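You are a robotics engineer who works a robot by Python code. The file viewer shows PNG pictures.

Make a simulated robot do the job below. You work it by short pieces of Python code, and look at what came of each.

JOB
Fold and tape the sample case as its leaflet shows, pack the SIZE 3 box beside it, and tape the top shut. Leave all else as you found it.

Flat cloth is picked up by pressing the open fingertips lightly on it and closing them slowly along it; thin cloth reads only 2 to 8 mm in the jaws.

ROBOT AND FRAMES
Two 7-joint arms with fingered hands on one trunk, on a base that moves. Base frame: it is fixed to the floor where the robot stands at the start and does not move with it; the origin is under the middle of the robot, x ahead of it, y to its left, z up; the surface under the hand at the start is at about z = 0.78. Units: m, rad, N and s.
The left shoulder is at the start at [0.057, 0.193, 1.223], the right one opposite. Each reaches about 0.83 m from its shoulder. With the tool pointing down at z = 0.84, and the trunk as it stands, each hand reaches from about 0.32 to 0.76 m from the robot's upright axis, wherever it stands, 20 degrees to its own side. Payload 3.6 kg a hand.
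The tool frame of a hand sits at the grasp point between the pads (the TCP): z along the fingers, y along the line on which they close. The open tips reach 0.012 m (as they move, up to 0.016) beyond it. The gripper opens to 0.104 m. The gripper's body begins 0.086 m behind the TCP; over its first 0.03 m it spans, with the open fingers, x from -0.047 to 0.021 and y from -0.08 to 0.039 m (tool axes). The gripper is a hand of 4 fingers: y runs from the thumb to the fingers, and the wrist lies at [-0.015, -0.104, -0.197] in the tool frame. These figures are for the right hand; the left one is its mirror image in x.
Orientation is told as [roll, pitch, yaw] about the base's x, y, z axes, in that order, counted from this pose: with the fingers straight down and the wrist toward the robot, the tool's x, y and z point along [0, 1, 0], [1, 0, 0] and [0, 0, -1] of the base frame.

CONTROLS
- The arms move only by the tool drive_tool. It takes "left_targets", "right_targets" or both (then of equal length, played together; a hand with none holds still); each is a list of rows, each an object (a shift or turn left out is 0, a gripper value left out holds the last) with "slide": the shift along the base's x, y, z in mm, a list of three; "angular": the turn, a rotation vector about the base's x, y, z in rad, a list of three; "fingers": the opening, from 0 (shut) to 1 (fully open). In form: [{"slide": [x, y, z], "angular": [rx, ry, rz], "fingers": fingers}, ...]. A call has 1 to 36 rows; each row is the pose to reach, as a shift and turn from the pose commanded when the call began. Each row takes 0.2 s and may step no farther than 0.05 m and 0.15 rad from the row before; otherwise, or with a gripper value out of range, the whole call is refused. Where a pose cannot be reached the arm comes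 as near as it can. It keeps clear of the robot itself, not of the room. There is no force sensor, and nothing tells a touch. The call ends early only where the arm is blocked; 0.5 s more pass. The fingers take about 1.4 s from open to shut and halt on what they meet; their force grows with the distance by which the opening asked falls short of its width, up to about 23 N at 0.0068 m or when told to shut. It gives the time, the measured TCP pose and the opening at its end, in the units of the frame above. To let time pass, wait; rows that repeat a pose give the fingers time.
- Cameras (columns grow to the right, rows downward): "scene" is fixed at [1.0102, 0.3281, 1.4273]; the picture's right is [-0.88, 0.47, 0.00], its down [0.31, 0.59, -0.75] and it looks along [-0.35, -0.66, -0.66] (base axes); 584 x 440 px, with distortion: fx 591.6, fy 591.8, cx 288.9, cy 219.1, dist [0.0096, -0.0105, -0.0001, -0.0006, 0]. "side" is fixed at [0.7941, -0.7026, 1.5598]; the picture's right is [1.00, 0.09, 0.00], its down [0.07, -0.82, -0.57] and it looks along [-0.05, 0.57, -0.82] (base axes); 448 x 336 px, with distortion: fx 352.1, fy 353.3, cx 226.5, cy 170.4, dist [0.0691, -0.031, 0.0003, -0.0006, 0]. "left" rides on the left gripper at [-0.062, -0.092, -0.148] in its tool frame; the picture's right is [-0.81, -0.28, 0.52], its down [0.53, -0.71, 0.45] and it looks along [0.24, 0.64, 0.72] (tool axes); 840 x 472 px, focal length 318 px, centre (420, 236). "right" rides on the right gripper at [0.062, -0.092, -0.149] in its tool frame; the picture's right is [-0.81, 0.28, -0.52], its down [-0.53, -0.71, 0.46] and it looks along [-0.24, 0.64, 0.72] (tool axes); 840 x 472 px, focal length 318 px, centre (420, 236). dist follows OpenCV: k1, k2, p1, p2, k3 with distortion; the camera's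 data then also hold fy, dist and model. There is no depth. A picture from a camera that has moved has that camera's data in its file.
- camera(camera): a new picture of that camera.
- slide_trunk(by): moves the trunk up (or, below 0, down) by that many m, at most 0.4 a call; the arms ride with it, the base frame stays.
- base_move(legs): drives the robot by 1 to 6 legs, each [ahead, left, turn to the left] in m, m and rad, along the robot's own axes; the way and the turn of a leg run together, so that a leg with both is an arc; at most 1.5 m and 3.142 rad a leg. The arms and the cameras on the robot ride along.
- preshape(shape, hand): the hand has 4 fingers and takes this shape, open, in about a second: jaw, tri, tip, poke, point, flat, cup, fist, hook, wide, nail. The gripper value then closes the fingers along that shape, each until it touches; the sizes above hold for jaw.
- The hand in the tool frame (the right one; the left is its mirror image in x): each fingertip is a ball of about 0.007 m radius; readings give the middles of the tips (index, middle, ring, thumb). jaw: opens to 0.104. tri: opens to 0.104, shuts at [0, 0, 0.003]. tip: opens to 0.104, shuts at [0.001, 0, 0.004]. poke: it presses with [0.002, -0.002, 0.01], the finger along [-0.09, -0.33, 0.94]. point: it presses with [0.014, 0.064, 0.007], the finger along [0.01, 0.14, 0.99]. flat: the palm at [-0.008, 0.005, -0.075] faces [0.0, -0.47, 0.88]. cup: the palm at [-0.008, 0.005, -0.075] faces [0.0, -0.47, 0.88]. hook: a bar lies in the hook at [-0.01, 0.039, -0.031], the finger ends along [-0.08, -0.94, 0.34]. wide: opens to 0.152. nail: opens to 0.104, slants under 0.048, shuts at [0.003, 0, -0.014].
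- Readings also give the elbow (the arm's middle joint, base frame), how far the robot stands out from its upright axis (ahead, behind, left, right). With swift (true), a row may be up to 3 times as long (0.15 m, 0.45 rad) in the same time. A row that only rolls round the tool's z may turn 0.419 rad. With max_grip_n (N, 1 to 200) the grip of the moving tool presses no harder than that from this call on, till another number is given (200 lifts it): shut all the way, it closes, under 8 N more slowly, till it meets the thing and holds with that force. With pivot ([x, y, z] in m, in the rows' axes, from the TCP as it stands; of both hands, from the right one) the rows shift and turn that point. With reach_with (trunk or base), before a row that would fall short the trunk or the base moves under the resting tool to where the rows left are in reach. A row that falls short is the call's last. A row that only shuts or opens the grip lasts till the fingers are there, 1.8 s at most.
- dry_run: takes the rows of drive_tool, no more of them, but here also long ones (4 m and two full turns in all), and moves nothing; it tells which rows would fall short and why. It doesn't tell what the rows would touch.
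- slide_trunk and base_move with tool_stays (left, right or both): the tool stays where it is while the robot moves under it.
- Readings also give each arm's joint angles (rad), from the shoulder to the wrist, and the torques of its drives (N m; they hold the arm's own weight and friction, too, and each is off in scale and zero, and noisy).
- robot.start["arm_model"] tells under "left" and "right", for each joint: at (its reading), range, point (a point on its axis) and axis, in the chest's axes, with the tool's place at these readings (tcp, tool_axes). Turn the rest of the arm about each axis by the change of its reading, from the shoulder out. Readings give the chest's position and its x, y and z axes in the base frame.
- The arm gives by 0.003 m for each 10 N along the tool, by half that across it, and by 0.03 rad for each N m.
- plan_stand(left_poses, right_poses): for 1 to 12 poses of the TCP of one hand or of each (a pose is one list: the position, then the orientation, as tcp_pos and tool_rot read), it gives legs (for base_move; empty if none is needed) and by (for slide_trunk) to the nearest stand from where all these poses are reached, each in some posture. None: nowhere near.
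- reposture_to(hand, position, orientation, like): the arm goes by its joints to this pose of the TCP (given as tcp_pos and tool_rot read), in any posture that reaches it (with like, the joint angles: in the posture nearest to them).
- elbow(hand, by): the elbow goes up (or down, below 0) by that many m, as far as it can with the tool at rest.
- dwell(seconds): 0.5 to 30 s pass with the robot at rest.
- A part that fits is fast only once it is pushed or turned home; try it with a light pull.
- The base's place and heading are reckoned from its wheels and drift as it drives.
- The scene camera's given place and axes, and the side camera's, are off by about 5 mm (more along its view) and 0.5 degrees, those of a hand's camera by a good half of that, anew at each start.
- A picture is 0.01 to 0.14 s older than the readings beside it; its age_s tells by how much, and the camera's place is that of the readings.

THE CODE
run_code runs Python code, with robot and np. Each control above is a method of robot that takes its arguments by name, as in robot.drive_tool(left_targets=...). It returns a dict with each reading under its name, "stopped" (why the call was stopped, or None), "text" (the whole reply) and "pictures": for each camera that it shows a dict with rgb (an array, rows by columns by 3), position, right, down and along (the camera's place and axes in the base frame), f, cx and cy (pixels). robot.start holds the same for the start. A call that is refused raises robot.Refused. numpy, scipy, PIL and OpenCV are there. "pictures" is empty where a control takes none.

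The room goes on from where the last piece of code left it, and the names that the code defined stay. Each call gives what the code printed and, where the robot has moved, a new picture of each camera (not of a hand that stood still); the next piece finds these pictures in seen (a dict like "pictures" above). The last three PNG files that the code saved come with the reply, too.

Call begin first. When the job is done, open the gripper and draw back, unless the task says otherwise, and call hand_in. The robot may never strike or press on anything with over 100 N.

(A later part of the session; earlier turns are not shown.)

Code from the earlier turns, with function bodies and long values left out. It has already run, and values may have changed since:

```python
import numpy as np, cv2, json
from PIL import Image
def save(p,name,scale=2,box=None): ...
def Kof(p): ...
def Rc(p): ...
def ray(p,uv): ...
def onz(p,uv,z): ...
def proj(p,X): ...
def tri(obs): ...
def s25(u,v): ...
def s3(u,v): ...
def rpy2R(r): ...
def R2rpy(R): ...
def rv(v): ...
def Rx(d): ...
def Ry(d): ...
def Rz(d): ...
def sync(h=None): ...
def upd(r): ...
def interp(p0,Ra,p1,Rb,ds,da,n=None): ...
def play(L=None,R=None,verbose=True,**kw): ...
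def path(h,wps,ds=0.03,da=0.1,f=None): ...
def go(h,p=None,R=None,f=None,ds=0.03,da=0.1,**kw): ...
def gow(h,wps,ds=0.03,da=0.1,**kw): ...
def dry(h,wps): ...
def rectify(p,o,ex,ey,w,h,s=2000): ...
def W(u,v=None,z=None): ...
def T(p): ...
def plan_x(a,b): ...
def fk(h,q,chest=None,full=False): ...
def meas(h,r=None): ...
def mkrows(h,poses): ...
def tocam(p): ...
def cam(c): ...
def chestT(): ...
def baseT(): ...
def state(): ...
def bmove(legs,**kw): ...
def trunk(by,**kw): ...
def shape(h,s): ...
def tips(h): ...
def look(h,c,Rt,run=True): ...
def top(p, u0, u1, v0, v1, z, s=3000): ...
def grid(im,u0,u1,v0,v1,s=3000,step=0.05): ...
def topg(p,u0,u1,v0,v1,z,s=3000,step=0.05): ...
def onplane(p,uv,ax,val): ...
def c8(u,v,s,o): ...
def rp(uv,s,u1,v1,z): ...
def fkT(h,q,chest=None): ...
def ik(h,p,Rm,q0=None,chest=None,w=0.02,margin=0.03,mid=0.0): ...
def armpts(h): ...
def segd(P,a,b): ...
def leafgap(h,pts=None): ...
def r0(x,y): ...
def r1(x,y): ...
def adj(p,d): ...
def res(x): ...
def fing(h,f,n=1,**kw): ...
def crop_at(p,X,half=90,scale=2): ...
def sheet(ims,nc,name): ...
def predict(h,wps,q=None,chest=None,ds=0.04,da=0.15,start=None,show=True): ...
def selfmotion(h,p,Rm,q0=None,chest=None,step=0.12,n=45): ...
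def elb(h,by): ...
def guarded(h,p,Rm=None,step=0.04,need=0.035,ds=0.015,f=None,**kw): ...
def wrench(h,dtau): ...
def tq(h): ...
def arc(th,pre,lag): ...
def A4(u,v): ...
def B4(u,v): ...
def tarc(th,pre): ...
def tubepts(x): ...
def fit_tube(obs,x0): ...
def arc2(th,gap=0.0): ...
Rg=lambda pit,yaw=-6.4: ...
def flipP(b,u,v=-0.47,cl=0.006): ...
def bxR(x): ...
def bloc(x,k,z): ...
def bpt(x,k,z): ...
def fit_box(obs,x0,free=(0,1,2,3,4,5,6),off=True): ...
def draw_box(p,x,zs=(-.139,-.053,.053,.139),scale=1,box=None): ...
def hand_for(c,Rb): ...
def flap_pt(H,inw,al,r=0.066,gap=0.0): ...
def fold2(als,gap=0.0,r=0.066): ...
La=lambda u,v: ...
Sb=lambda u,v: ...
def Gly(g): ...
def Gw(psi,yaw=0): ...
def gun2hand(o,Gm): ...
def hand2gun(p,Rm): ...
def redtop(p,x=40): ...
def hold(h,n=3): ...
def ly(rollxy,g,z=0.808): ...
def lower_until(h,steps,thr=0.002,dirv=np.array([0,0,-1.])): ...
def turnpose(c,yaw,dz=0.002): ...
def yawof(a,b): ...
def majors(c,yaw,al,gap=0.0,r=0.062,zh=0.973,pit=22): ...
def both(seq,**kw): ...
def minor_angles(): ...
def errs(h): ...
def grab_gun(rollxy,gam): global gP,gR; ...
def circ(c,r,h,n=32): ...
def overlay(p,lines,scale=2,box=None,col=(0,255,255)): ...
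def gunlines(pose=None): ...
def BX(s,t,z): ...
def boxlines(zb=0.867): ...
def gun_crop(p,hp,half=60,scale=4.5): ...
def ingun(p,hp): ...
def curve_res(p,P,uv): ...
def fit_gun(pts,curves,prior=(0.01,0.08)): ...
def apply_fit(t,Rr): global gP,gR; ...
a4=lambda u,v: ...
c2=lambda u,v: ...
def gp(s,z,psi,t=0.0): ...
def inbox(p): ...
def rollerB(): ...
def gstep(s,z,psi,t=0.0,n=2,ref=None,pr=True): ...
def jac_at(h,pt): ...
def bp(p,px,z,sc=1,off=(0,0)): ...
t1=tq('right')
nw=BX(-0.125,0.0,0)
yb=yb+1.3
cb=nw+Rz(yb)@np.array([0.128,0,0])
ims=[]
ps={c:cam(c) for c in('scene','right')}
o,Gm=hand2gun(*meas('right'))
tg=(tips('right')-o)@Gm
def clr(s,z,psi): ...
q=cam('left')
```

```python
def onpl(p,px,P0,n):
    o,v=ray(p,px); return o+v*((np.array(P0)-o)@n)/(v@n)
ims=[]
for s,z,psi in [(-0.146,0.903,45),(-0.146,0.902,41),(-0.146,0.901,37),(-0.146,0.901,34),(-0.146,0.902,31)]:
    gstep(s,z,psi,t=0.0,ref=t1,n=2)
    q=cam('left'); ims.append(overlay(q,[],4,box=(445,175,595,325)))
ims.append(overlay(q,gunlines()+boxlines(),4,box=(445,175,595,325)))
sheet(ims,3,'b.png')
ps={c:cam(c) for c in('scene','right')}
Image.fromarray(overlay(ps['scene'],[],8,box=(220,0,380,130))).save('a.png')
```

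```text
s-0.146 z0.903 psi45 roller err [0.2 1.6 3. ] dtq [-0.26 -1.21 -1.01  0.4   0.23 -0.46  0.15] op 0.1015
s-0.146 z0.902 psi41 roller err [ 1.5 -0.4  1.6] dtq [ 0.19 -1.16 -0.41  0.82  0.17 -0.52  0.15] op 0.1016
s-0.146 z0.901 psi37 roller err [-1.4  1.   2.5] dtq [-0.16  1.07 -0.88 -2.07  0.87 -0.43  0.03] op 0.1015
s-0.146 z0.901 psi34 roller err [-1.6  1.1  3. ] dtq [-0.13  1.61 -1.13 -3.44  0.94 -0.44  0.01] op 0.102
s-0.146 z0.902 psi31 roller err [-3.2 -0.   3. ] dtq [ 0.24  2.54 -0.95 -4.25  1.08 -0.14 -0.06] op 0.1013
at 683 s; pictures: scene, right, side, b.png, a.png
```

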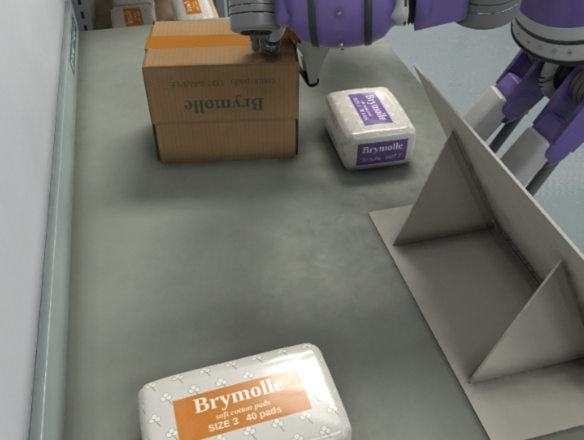

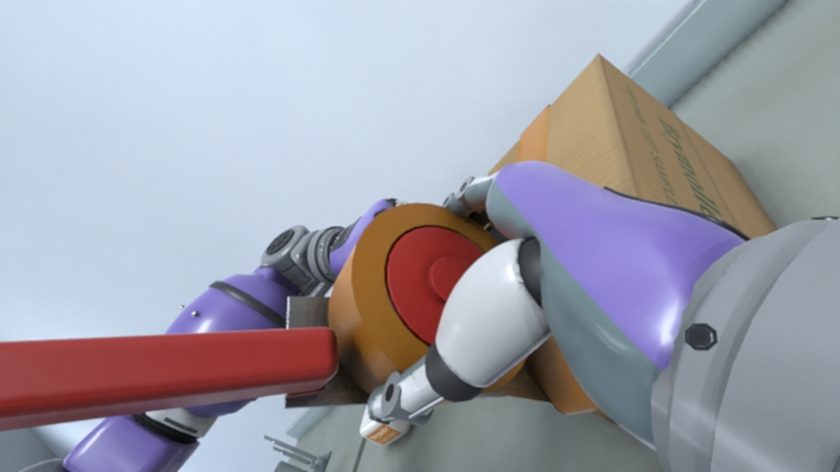

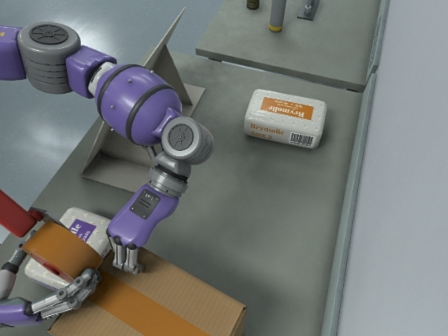

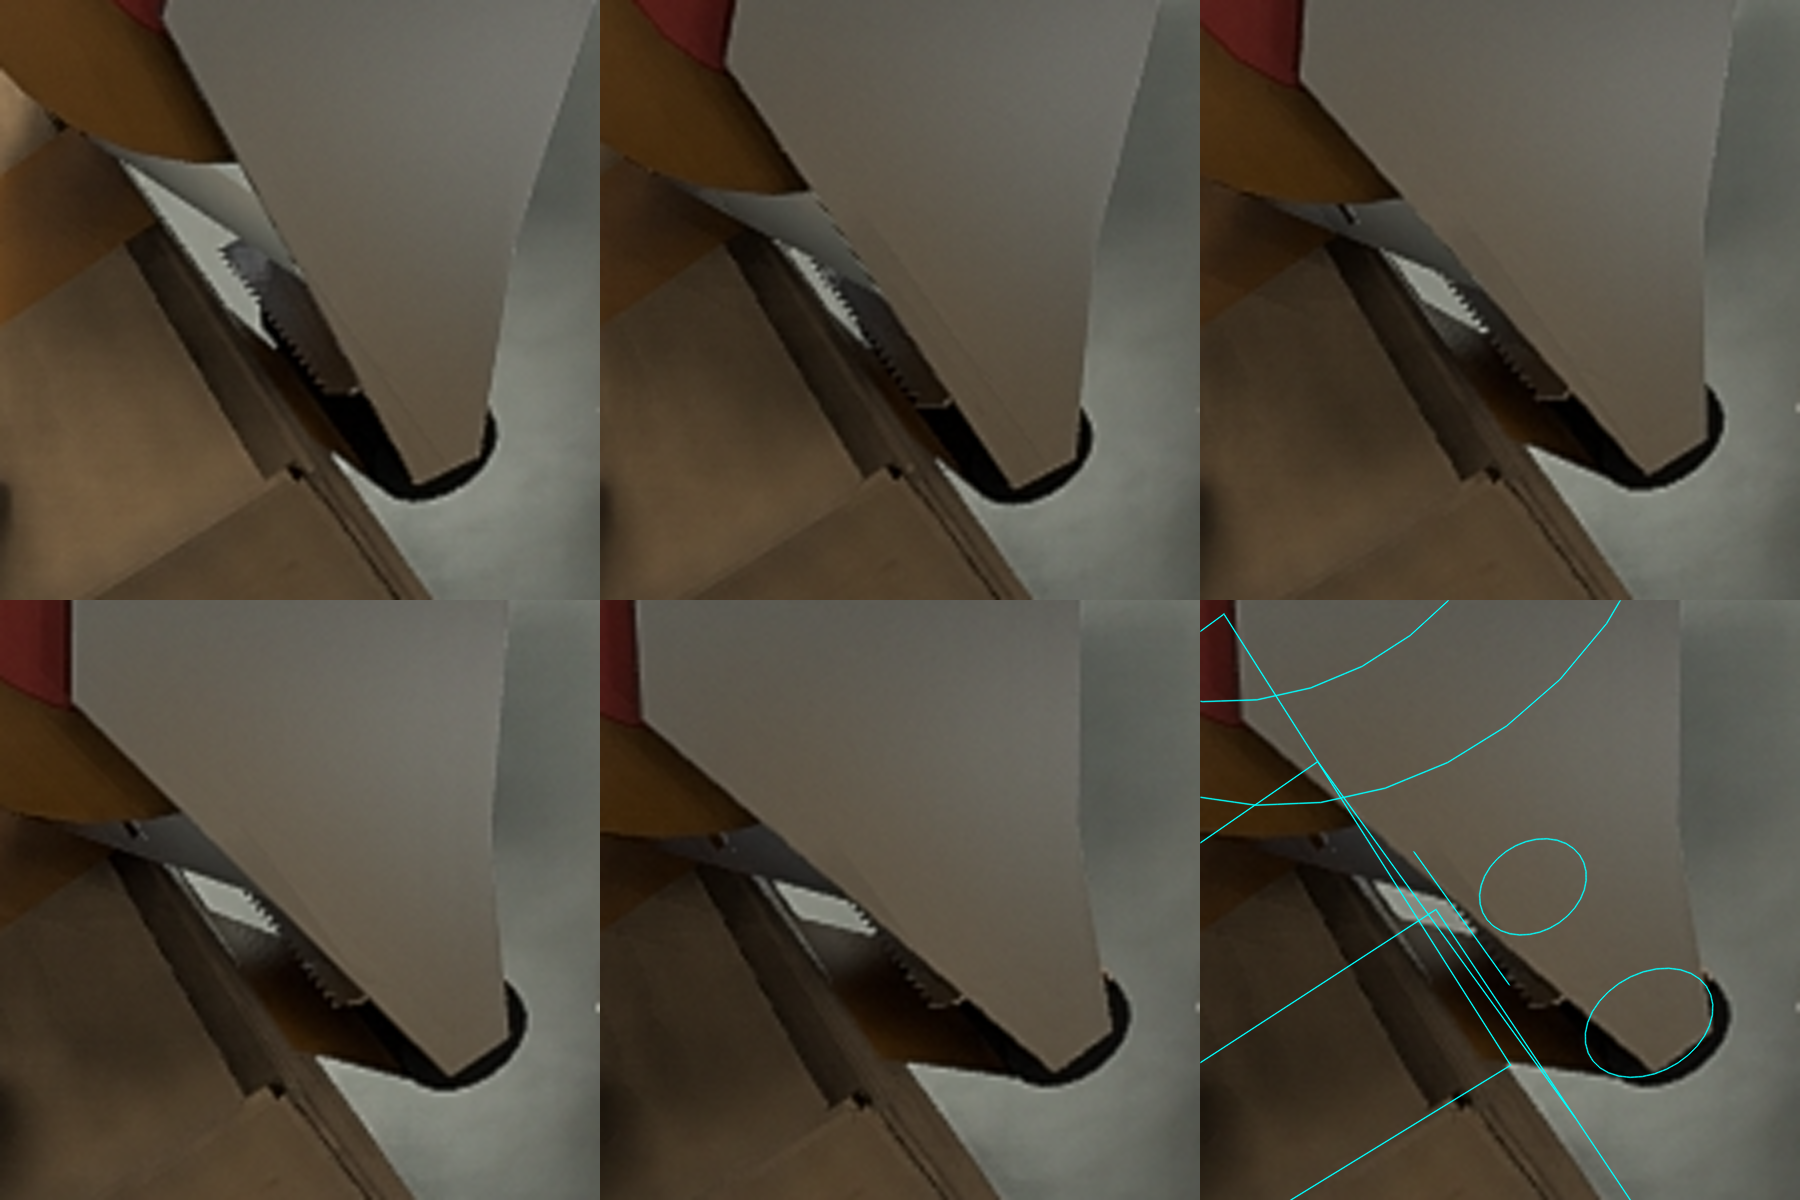

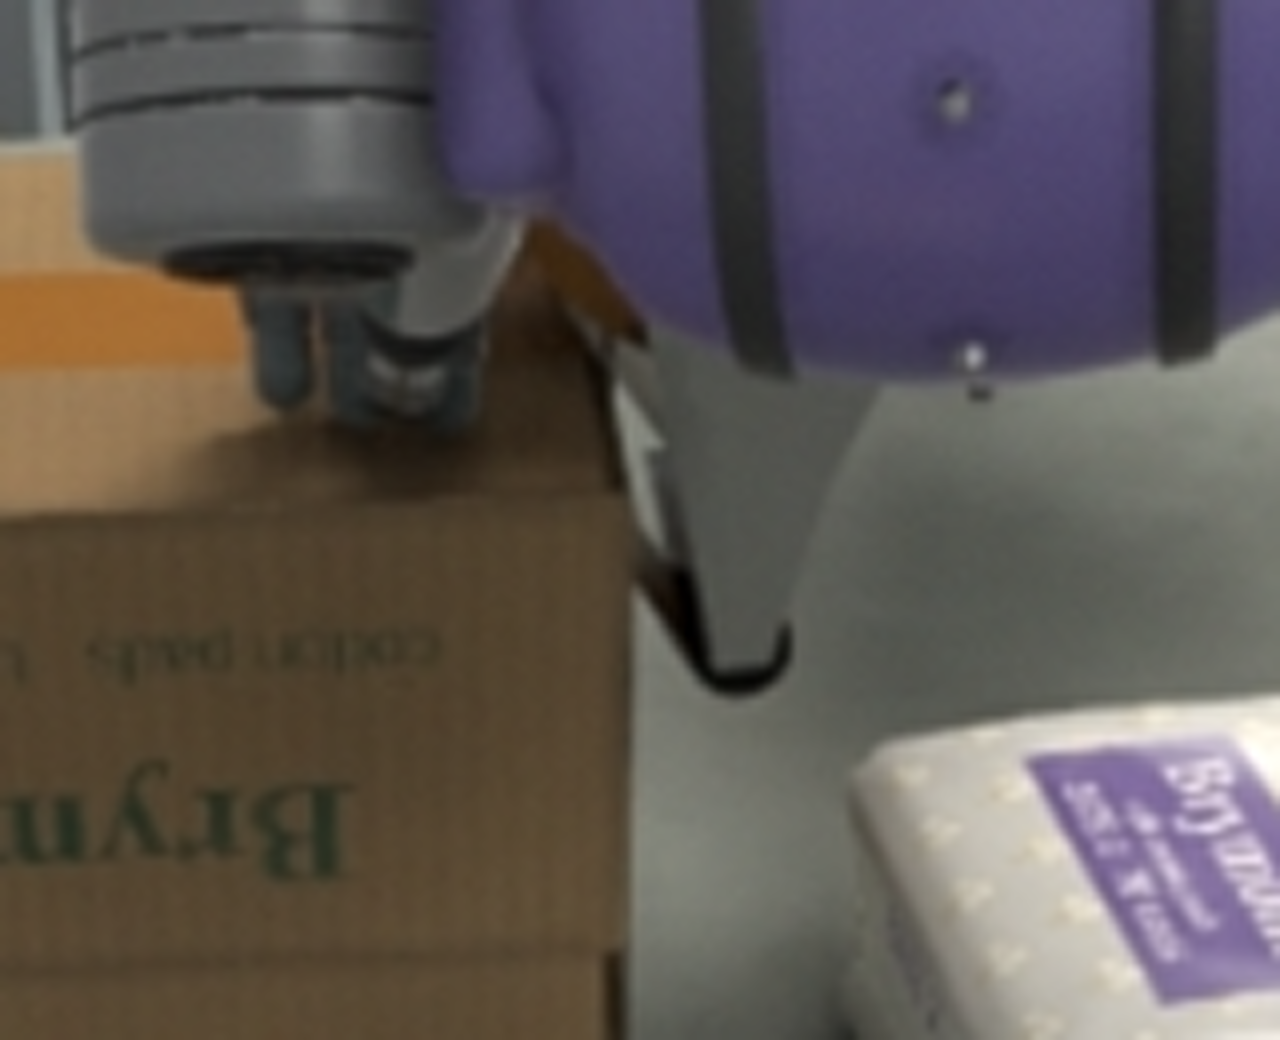

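```python
q=cam('left'); cbA,ybA=cb.copy(),yb
def ingun(p,px,o,Gm,h): return (onpl(p,px,o+Gm[:,2]*h,Gm[:,2])-o)@Gm
o,Gm=BX(-0.143,0,0.936),Gw(57,yb)
for px in [(255,140),(200,72),(140,0)]:
    print('guard line',[ingun(q,(420+px[0]/3,160+px[1]/3),o,Gm,h).round(4) for h in(-0.025,0,0.025)])
o,Gm=BX(-0.146,0,0.904),Gw(50,yb)
for n,px,h in [('tooth far',(427,457),0.026),('blade back far',(503,415),0.026),('tooth near',(610,705),-0.026),('blade back near',(680,703),-0.026),('guard near1',(590,495),-0.026),('guard near2',(250,200),-0.026),('span start far',(430,570),0.024),('span near',(620,835),-0.024),('roller bot',(755,912),-0.026),('roller right',(902,800),-0.026)]:
    print(n,ingun(q,(440+px[0]/7,170+px[1]/7),o,Gm,h).round(4))
for s,z,psi in [(-0.148,0.903,36),(-0.150,0.905,42)]: gstep(s,z,psi,t=0.0,ref=t1,n=2)
q=cam('left'); Image.fromarray(overlay(q,[],6,box=(400,130,620,330))).save('b.png')
ps={c:cam(c) for c in('scene','right')}
Image.fromarray(overlay(ps['scene'],[],8,box=(220,0,380,130))).save('a.png')
```

```text
guard line [array([-0.028,  0.035, -0.025]), array([-0.0217,  0.0218,  0.    ]), array([-0.0154,  0.0086,  0.025 ])]
guard line [array([-0.0376,  0.053 , -0.025 ]), array([-0.0327,  0.0423, -0.    ]), array([-0.0277,  0.0316,  0.025 ])]
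guard line [array([-0.0469,  0.0708, -0.025 ]), array([-0.0432,  0.0626, -0.    ]), array([-0.0396,  0.0544,  0.025 ])]
tooth far [-0.0088  0.0266  0.026 ]
blade back far [-0.016   0.0193  0.026 ]
tooth near [-0.0076  0.0246 -0.026 ]
blade back near [-0.0091  0.0173 -0.026 ]
guard near1 [-0.03    0.0361 -0.026 ]
guard near2 [-0.0521  0.0785 -0.026 ]
span start far [0.0052 0.0217 0.024 ]
span near [ 0.0089  0.0156 -0.024 ]
roller bot [ 0.0148 -0.0022 -0.026 ]
roller right [-0.0017 -0.0122 -0.026 ]
s-0.148 z0.903 psi36 roller err [1.6 2.  2.2] dtq [-0.61 -0.06 -0.94  0.55 -0.03 -0.49  0.15] op 0.1015
s-0.150 z0.905 psi42 roller err [1.1 0.  1.2] dtq [ 0.01 -1.54 -1.05  1.09  0.05 -0.59  0.17] op 0.1015
at 685 s; pictures: scene, right, side, b.png, a.png
```

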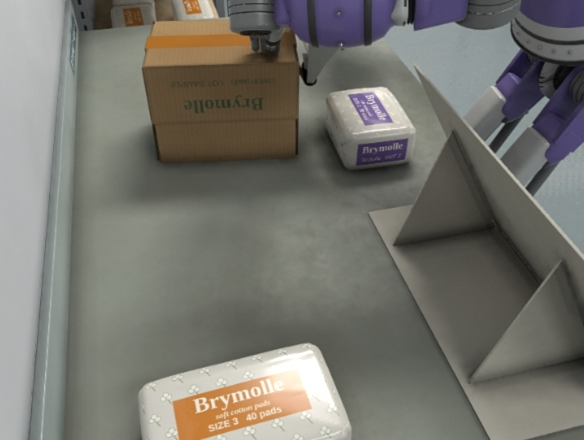

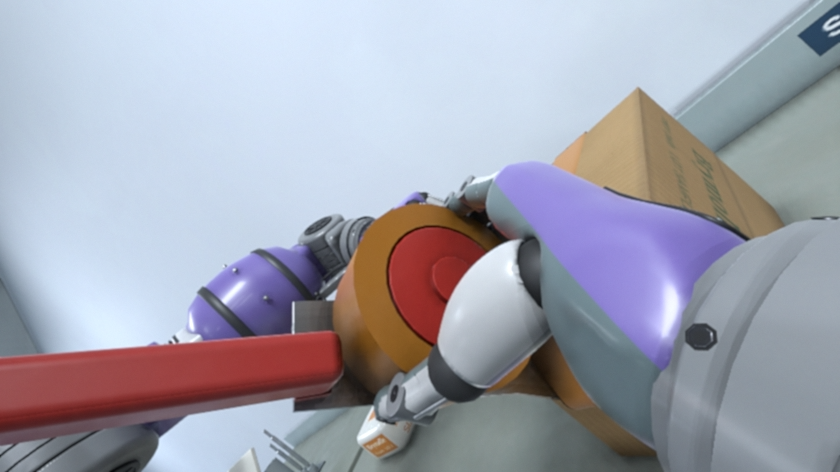

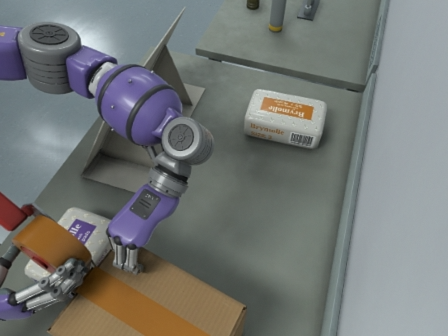

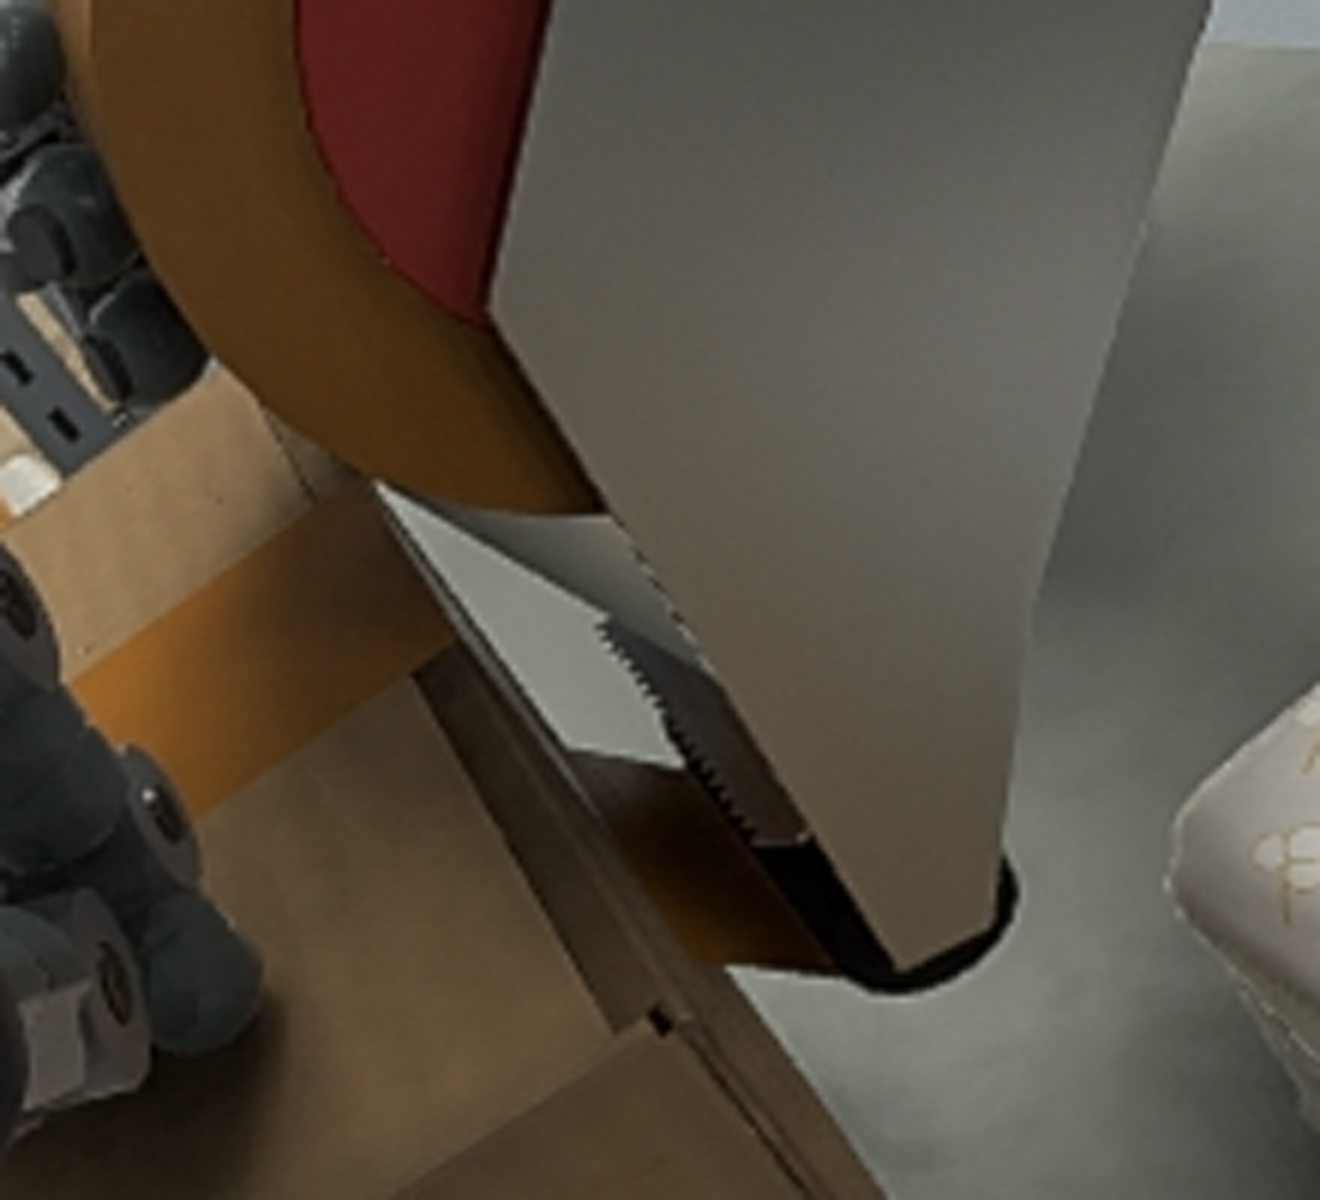

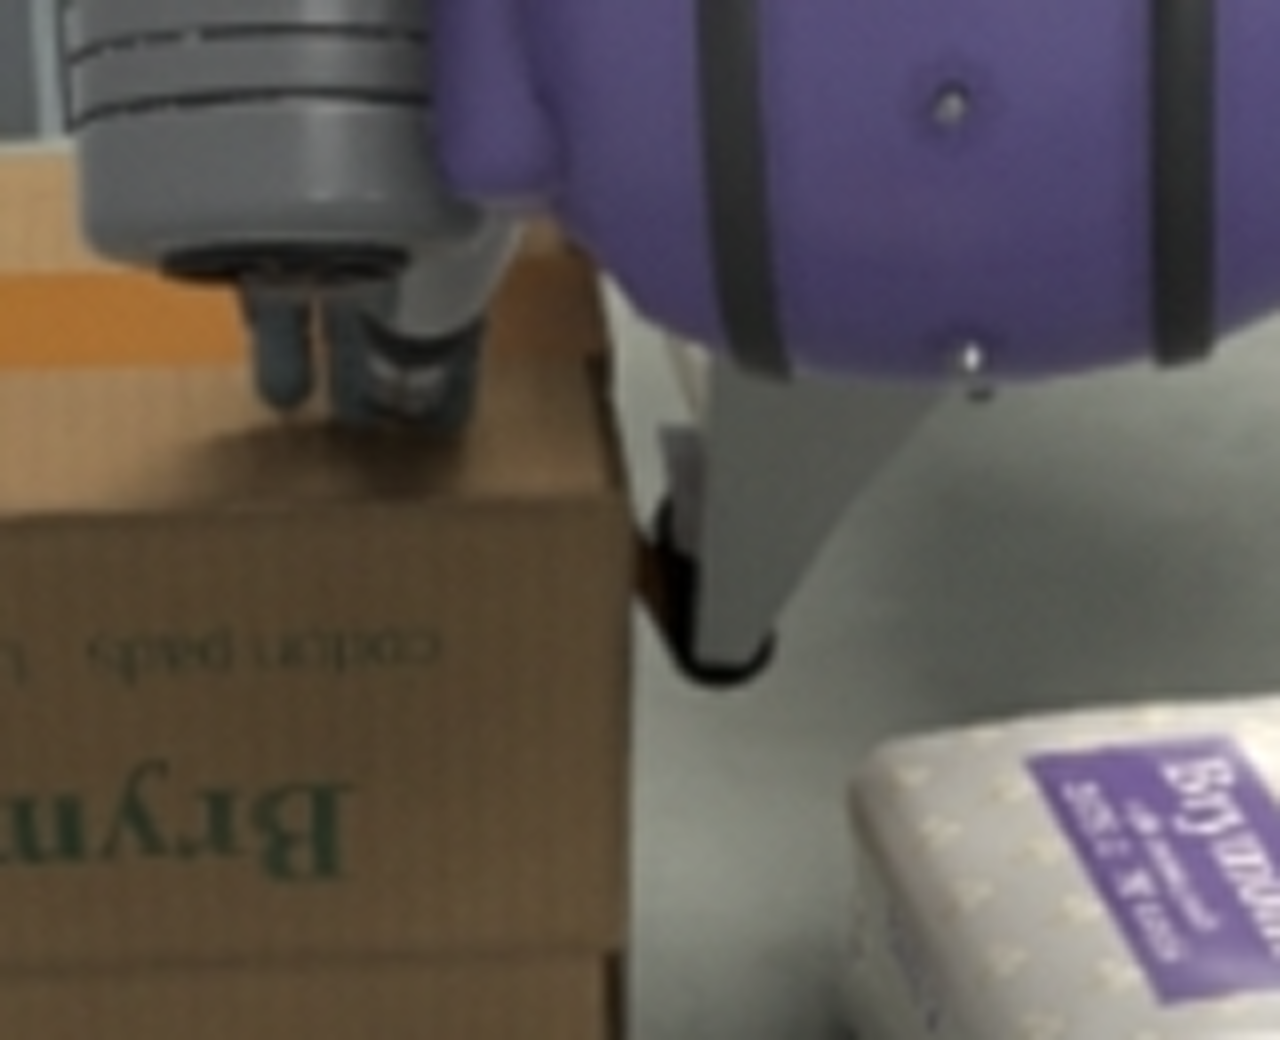

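```python
def P6(px): return (400+(px[0]+.5)/6-.5,130+(px[1]+.5)/6-.5)
n_=Rz(yb)@[0,1,0]
for n,px,t in [('kink far',(565,750),-0.024),('top corner far',(375,485),-0.024),('top corner near',(457,640),0.025),('span near at wall silhouette',(725,967),0.025),('span near roller',(840,975),0.025),('tooth far',(598,627),-0.026),('tooth near',(752,845),0.026),('roller bot',(895,995),0.026),('roller right',(1020,900),0.026)]:
    print(n,inbox(onpl(q,P6(px),BX(0,t,0),n_)).round(4))
for n,px in [('NL',(690,1025)),('corner far',(375,485)),('corner near',(457,640))]: print(n,inbox(onz(q,P6(px),0.9725)).round(4))
print(rollerB())
Image.fromarray(overlay(q,gunlines()+boxlines(),2)).save('b.png')
Image.fromarray(overlay(ps['scene'],gunlines()+boxlines(),6,box=(100,0,360,170))).save('a.png')
```

```text
kink far [-0.1214 -0.024   0.9191]
top corner far [-0.122  -0.024   0.9718]
top corner near [-0.1216  0.025   0.9746]
span near at wall silhouette [-0.1239  0.025   0.9143]
span near roller [-0.1347  0.025   0.9034]
tooth far [-0.1352 -0.026   0.9323]
tooth near [-0.135   0.026   0.9292]
roller bot [-0.1388  0.026   0.8968]
roller right [-0.1575  0.026   0.8997]
NL [-0.1224  0.0901  0.9725]
corner far [-0.122  -0.0225  0.9725]
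corner near [-0.1214  0.0215  0.9725]
[-0.1489  0.      0.9062]
at 685 s; pictures: b.png, a.png
```

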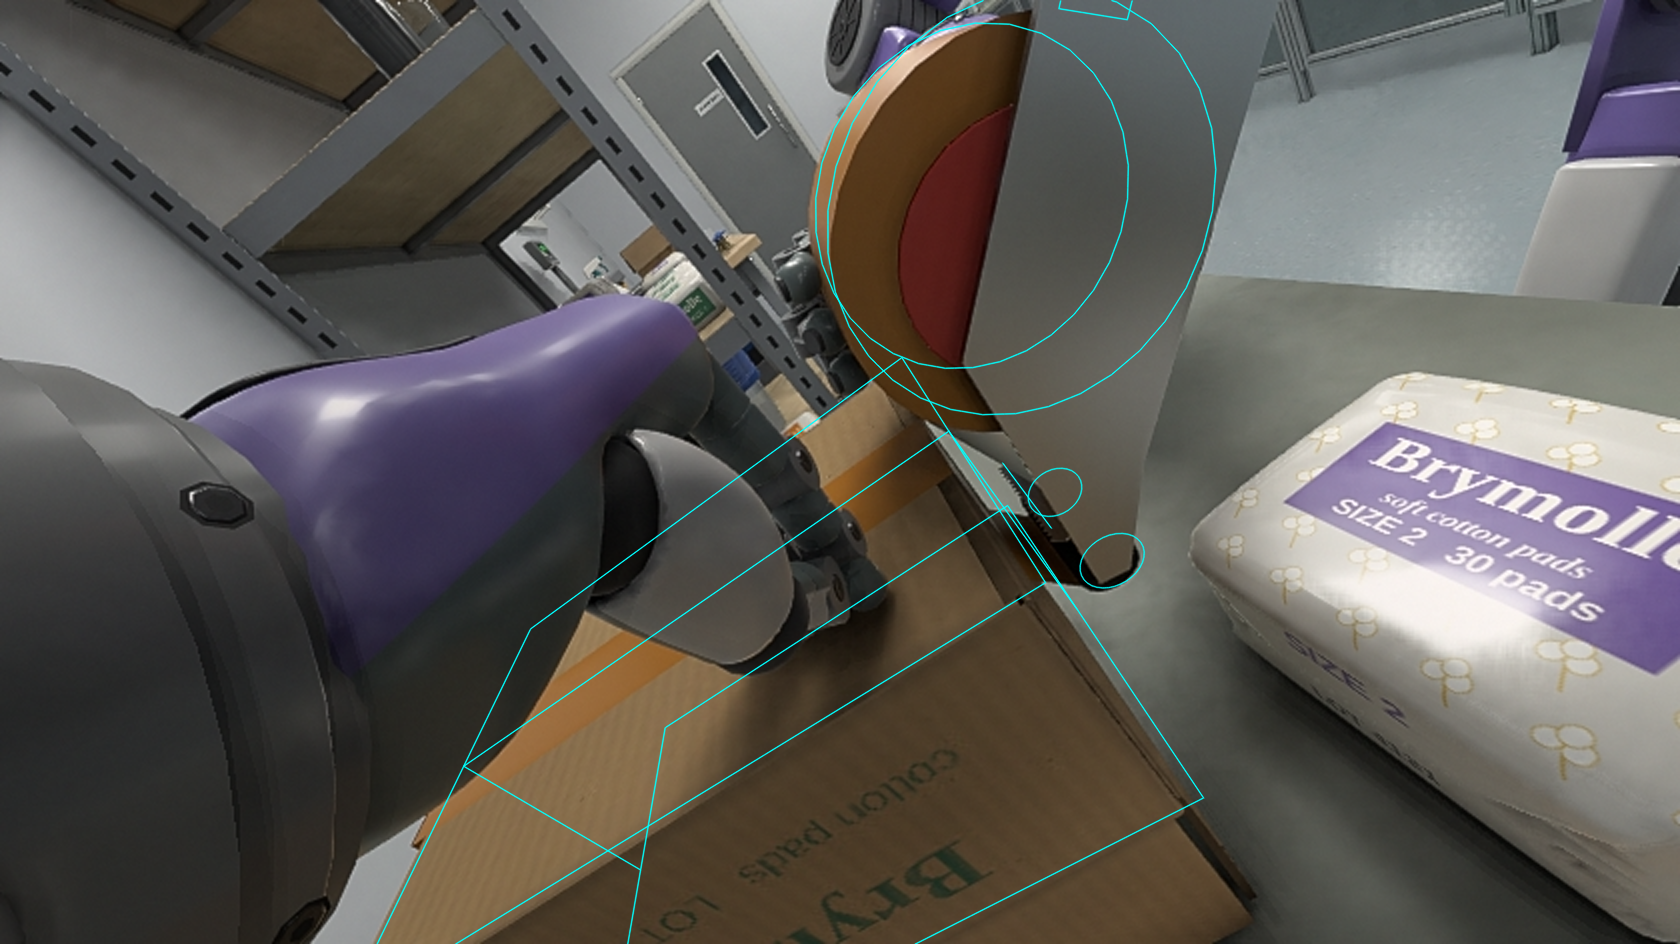

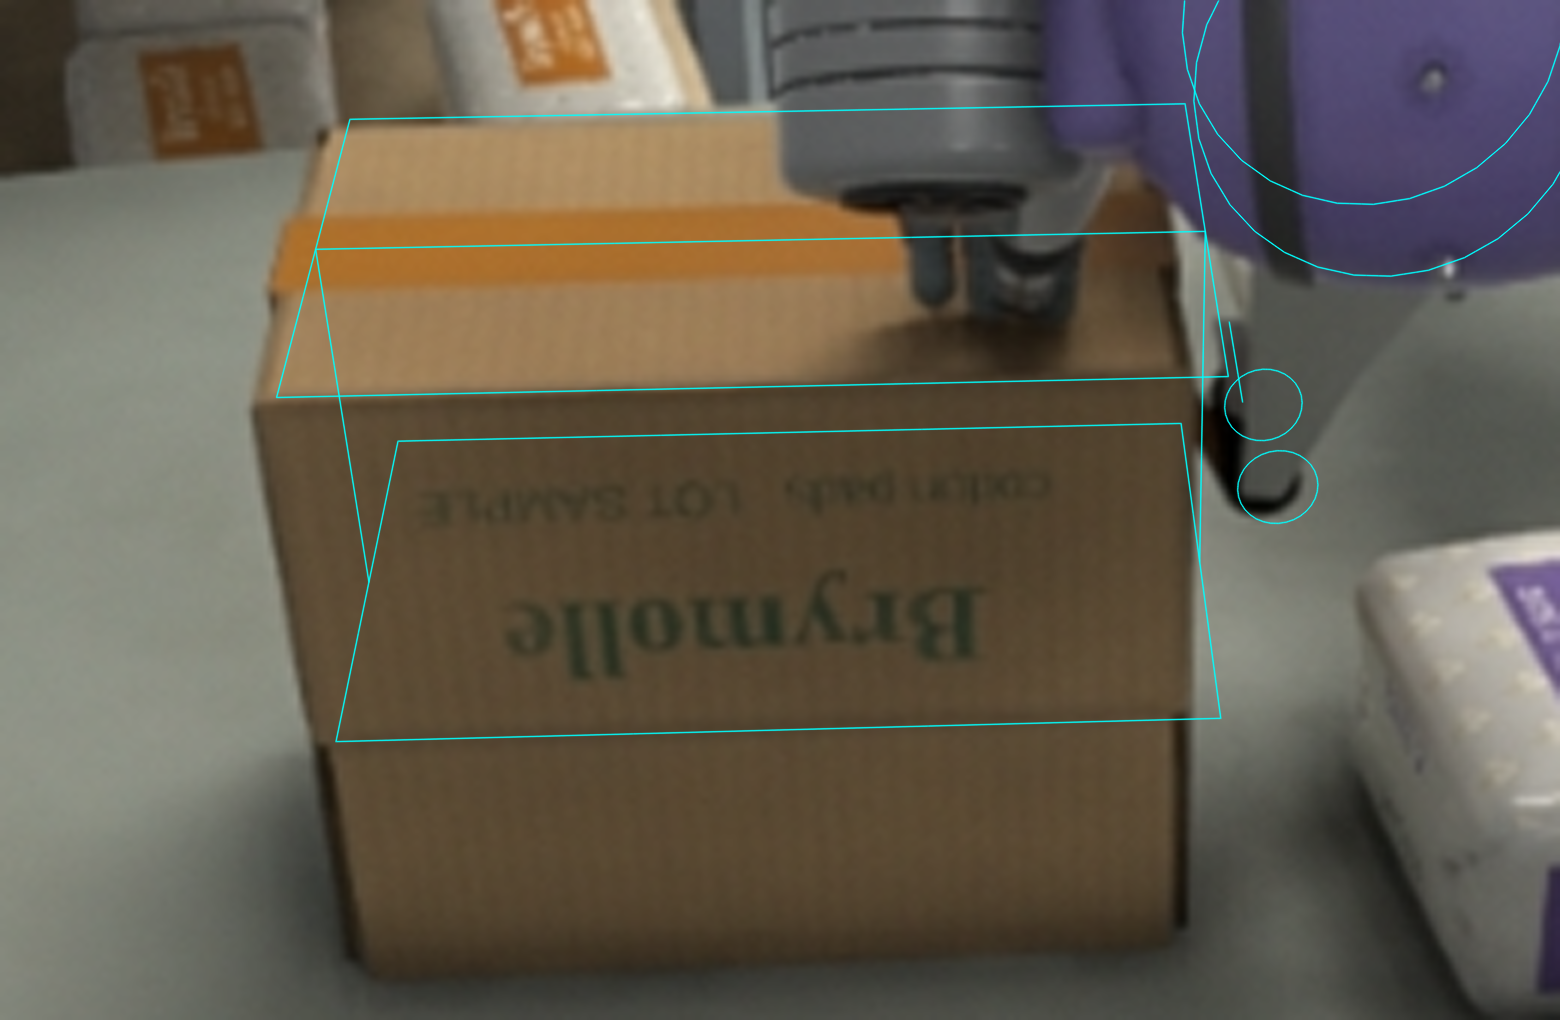

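```python
nw=BX(-0.1217,0.0,0); yb=yb+0.4; cb=nw+Rz(yb)@np.array([0.128,0,0]); print(cb,yb,rollerB())
ims=[]
for s,z,psi in [(-0.153,0.899,46),(-0.149,0.892,48),(-0.146,0.887,48),(-0.144,0.886,48),(-0.143,0.885,47.5)]:
    gstep(s,z,psi,t=0.0,ref=t1,n=2)
    q=cam('left'); ims.append(overlay(q,[],4,box=(440,175,590,325)))
ims.append(overlay(q,gunlines()+boxlines(),4,box=(440,175,590,325)))
sheet(ims,3,'b.png')
ps={c:cam(c) for c in('scene','right')}
Image.fromarray(overlay(ps['scene'],[],8,box=(220,0,380,130))).save('a.png')
```

```text
[ 0.7819 -0.3927  0.    ] -9.299999999999999 [-0.1552  0.0002  0.9062]
s-0.153 z0.899 psi46 roller err [0.3 1.9 0.6] dtq [-0.73 -0.52 -0.68  1.15  0.25 -0.25  0.13] op 0.1014
s-0.149 z0.892 psi48 roller err [0.7 0.2 2.1] dtq [-0.75 -1.46 -1.37  0.82  0.08 -0.15  0.19] op 0.1015
s-0.146 z0.887 psi48 roller err [1.3 1.6 1.6] dtq [-0.53 -1.54 -1.01  1.05  0.11 -0.34  0.2 ] op 0.1018
s-0.144 z0.886 psi48 roller err [0.2 0.8 1.3] dtq [-0.55 -1.38 -1.4   0.92  0.13 -0.24  0.19] op 0.1018
s-0.143 z0.885 psi48 roller err [1.8 0.9 1.3] dtq [-0.27 -1.14 -1.12  0.69  0.22 -0.17  0.13] op 0.1018
at 689 s; pictures: scene, right, side, b.png, a.png
```

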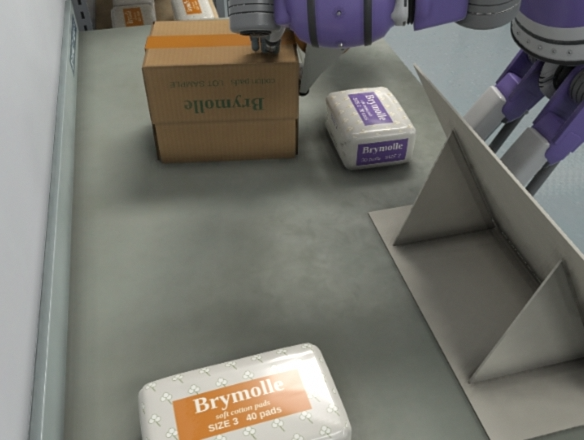

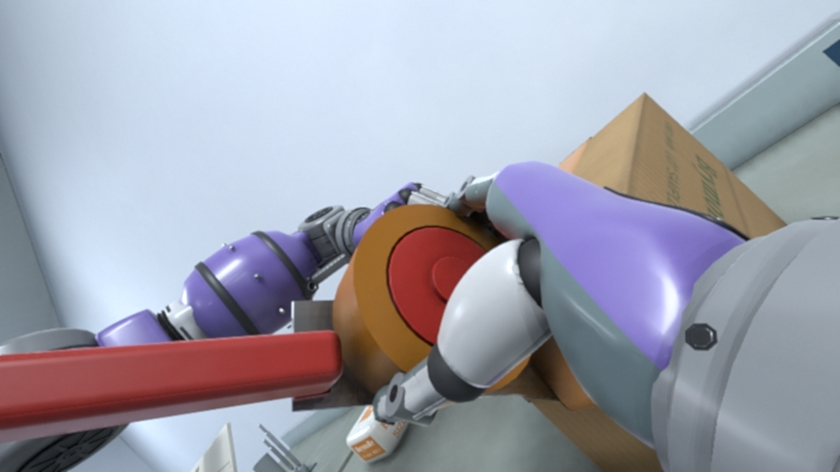

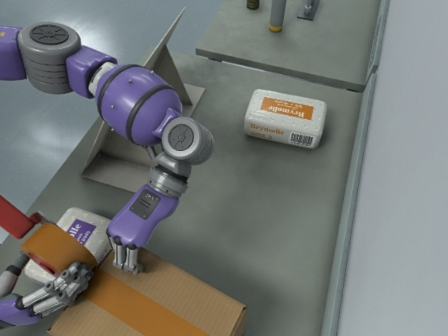

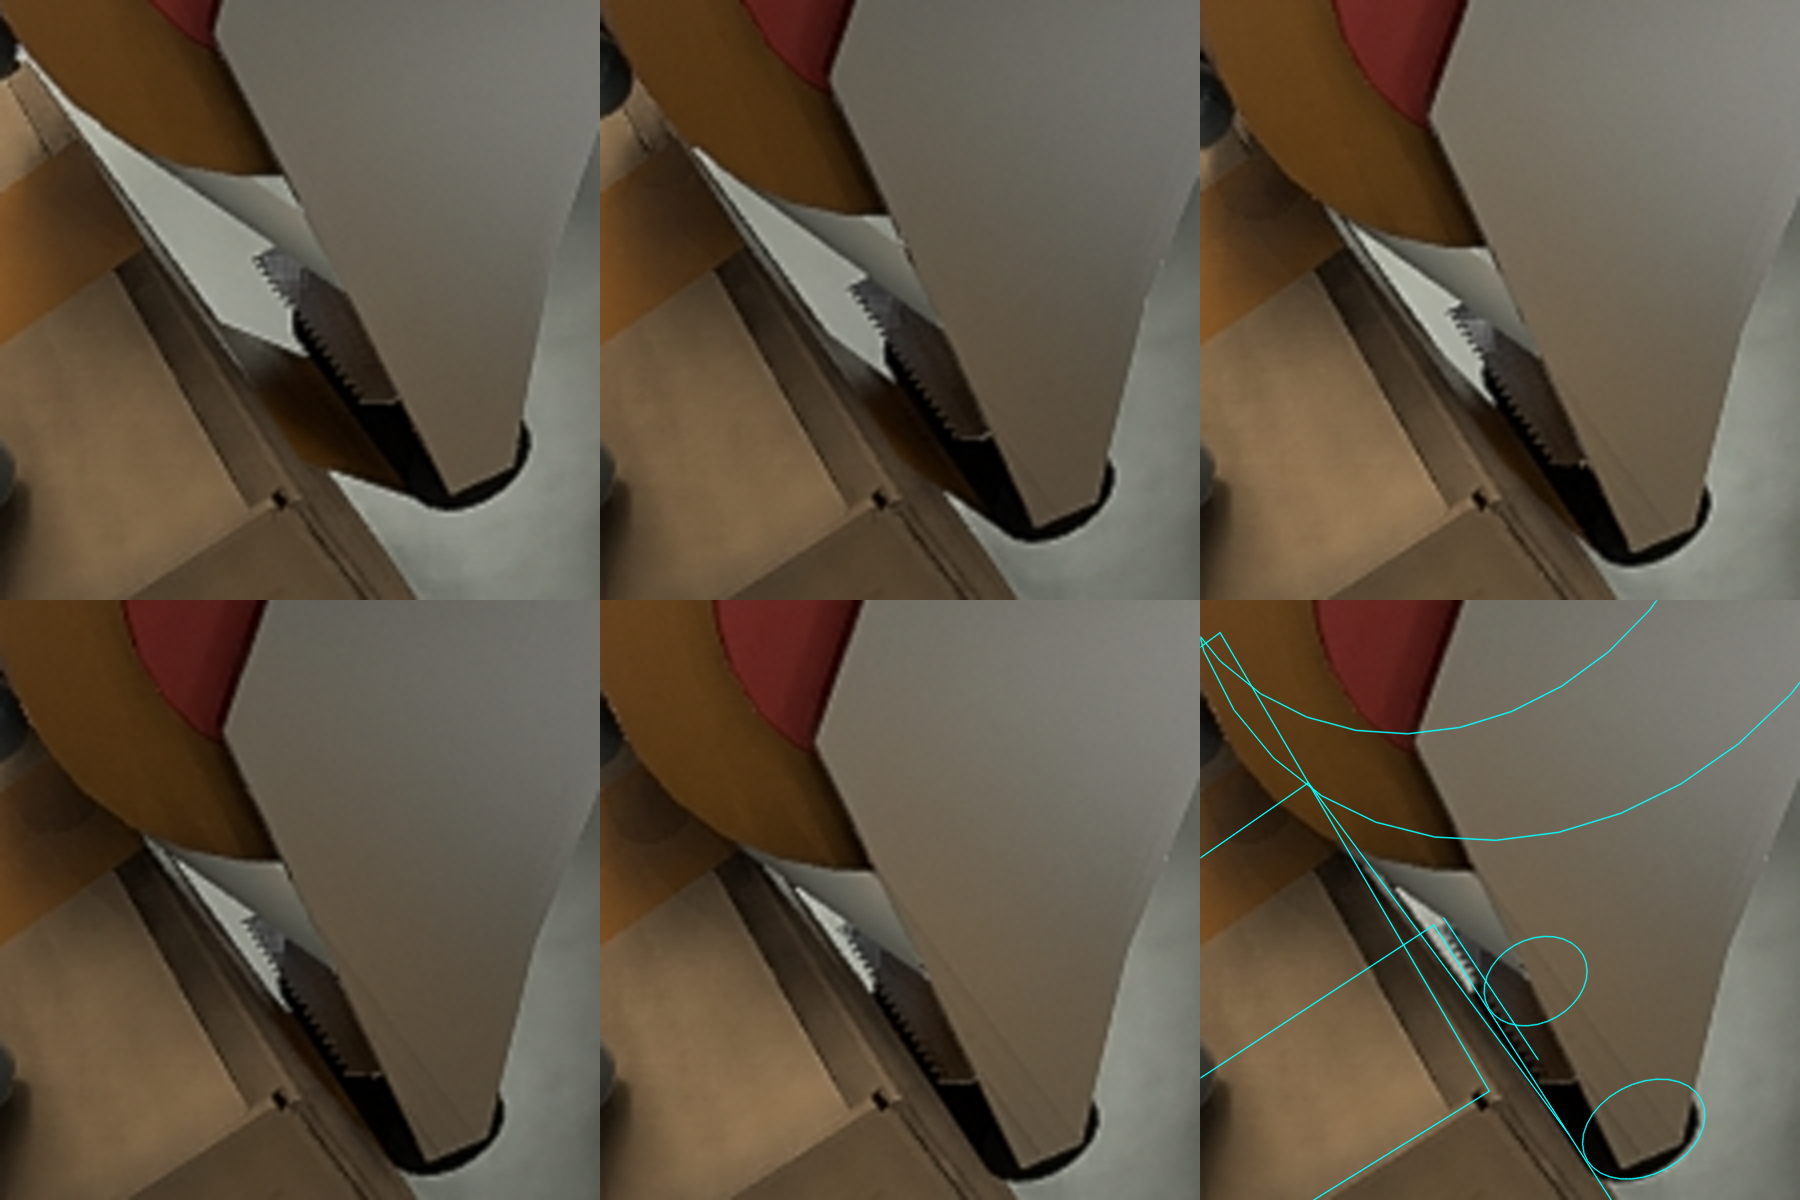

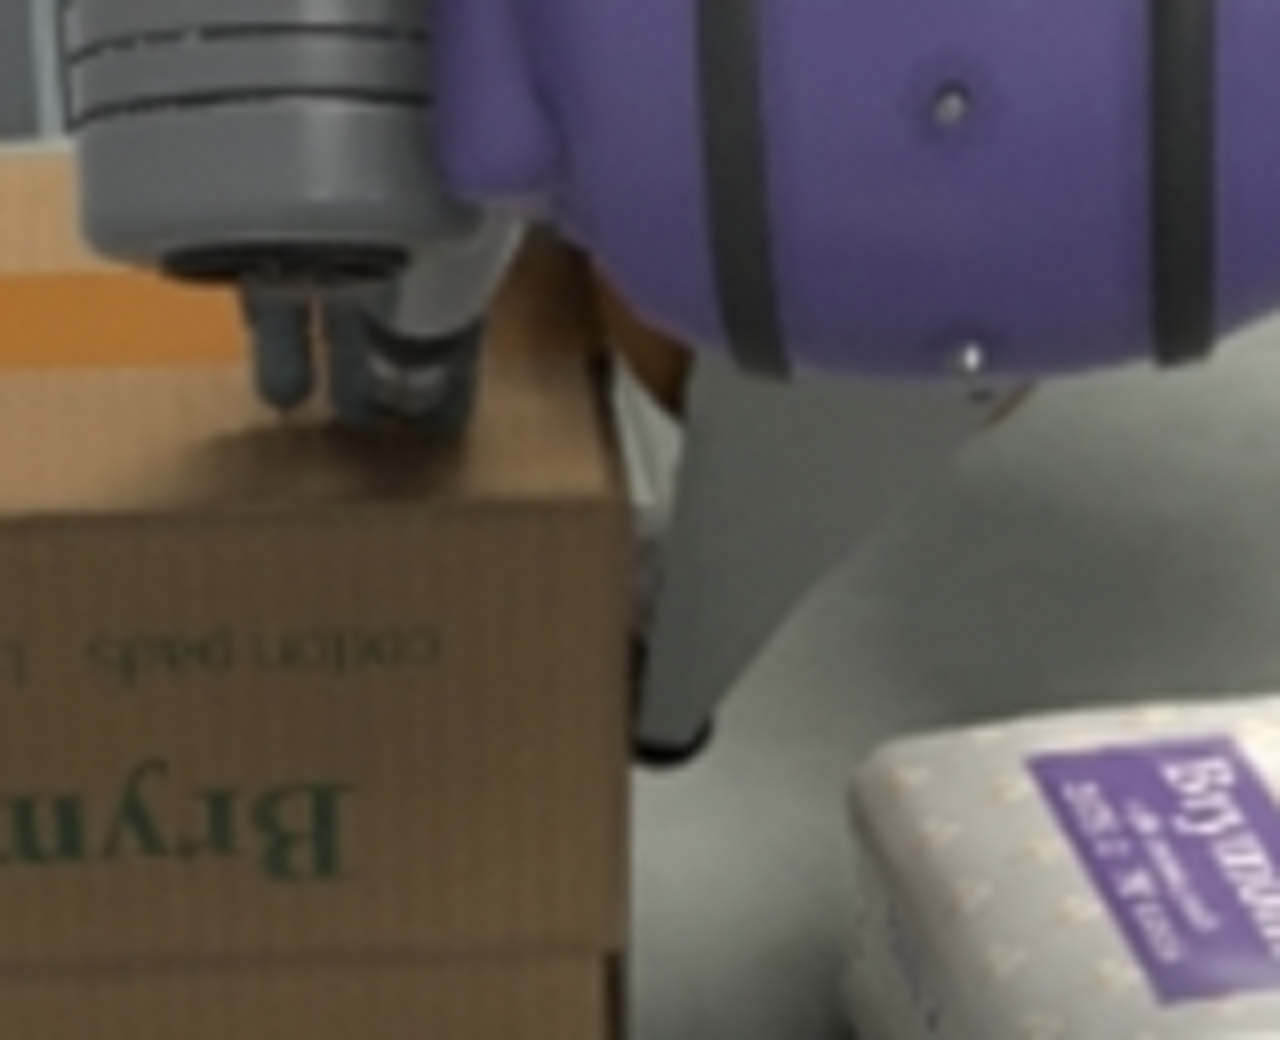

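```python
ims=[]
for s,z,psi in [(-0.148,0.887,48),(-0.153,0.889,49),(-0.157,0.893,50)]:
    gstep(s,z,psi,t=0.0,ref=t1,n=2)
    q=cam('left'); ims.append(overlay(q,[],4,box=(440,175,590,325)))
sheet(ims,3,'b.png')
```

```text
s-0.148 z0.887 psi48 roller err [0.6 0.6 3. ] dtq [-0.58 -0.48 -1.21  0.86  0.17 -0.13  0.16] op 0.1018
s-0.153 z0.889 psi49 roller err [-0.3  0.   2.9] dtq [-0.36 -1.38 -1.26  1.17  0.22 -0.33  0.13] op 0.1018
s-0.157 z0.893 psi50 roller err [1.6 1.9 2.3] dtq [-0.83 -0.8  -1.42  0.71  0.07 -0.22  0.17] op 0.1018
at 692 s; pictures: scene, right, side, b.png
```

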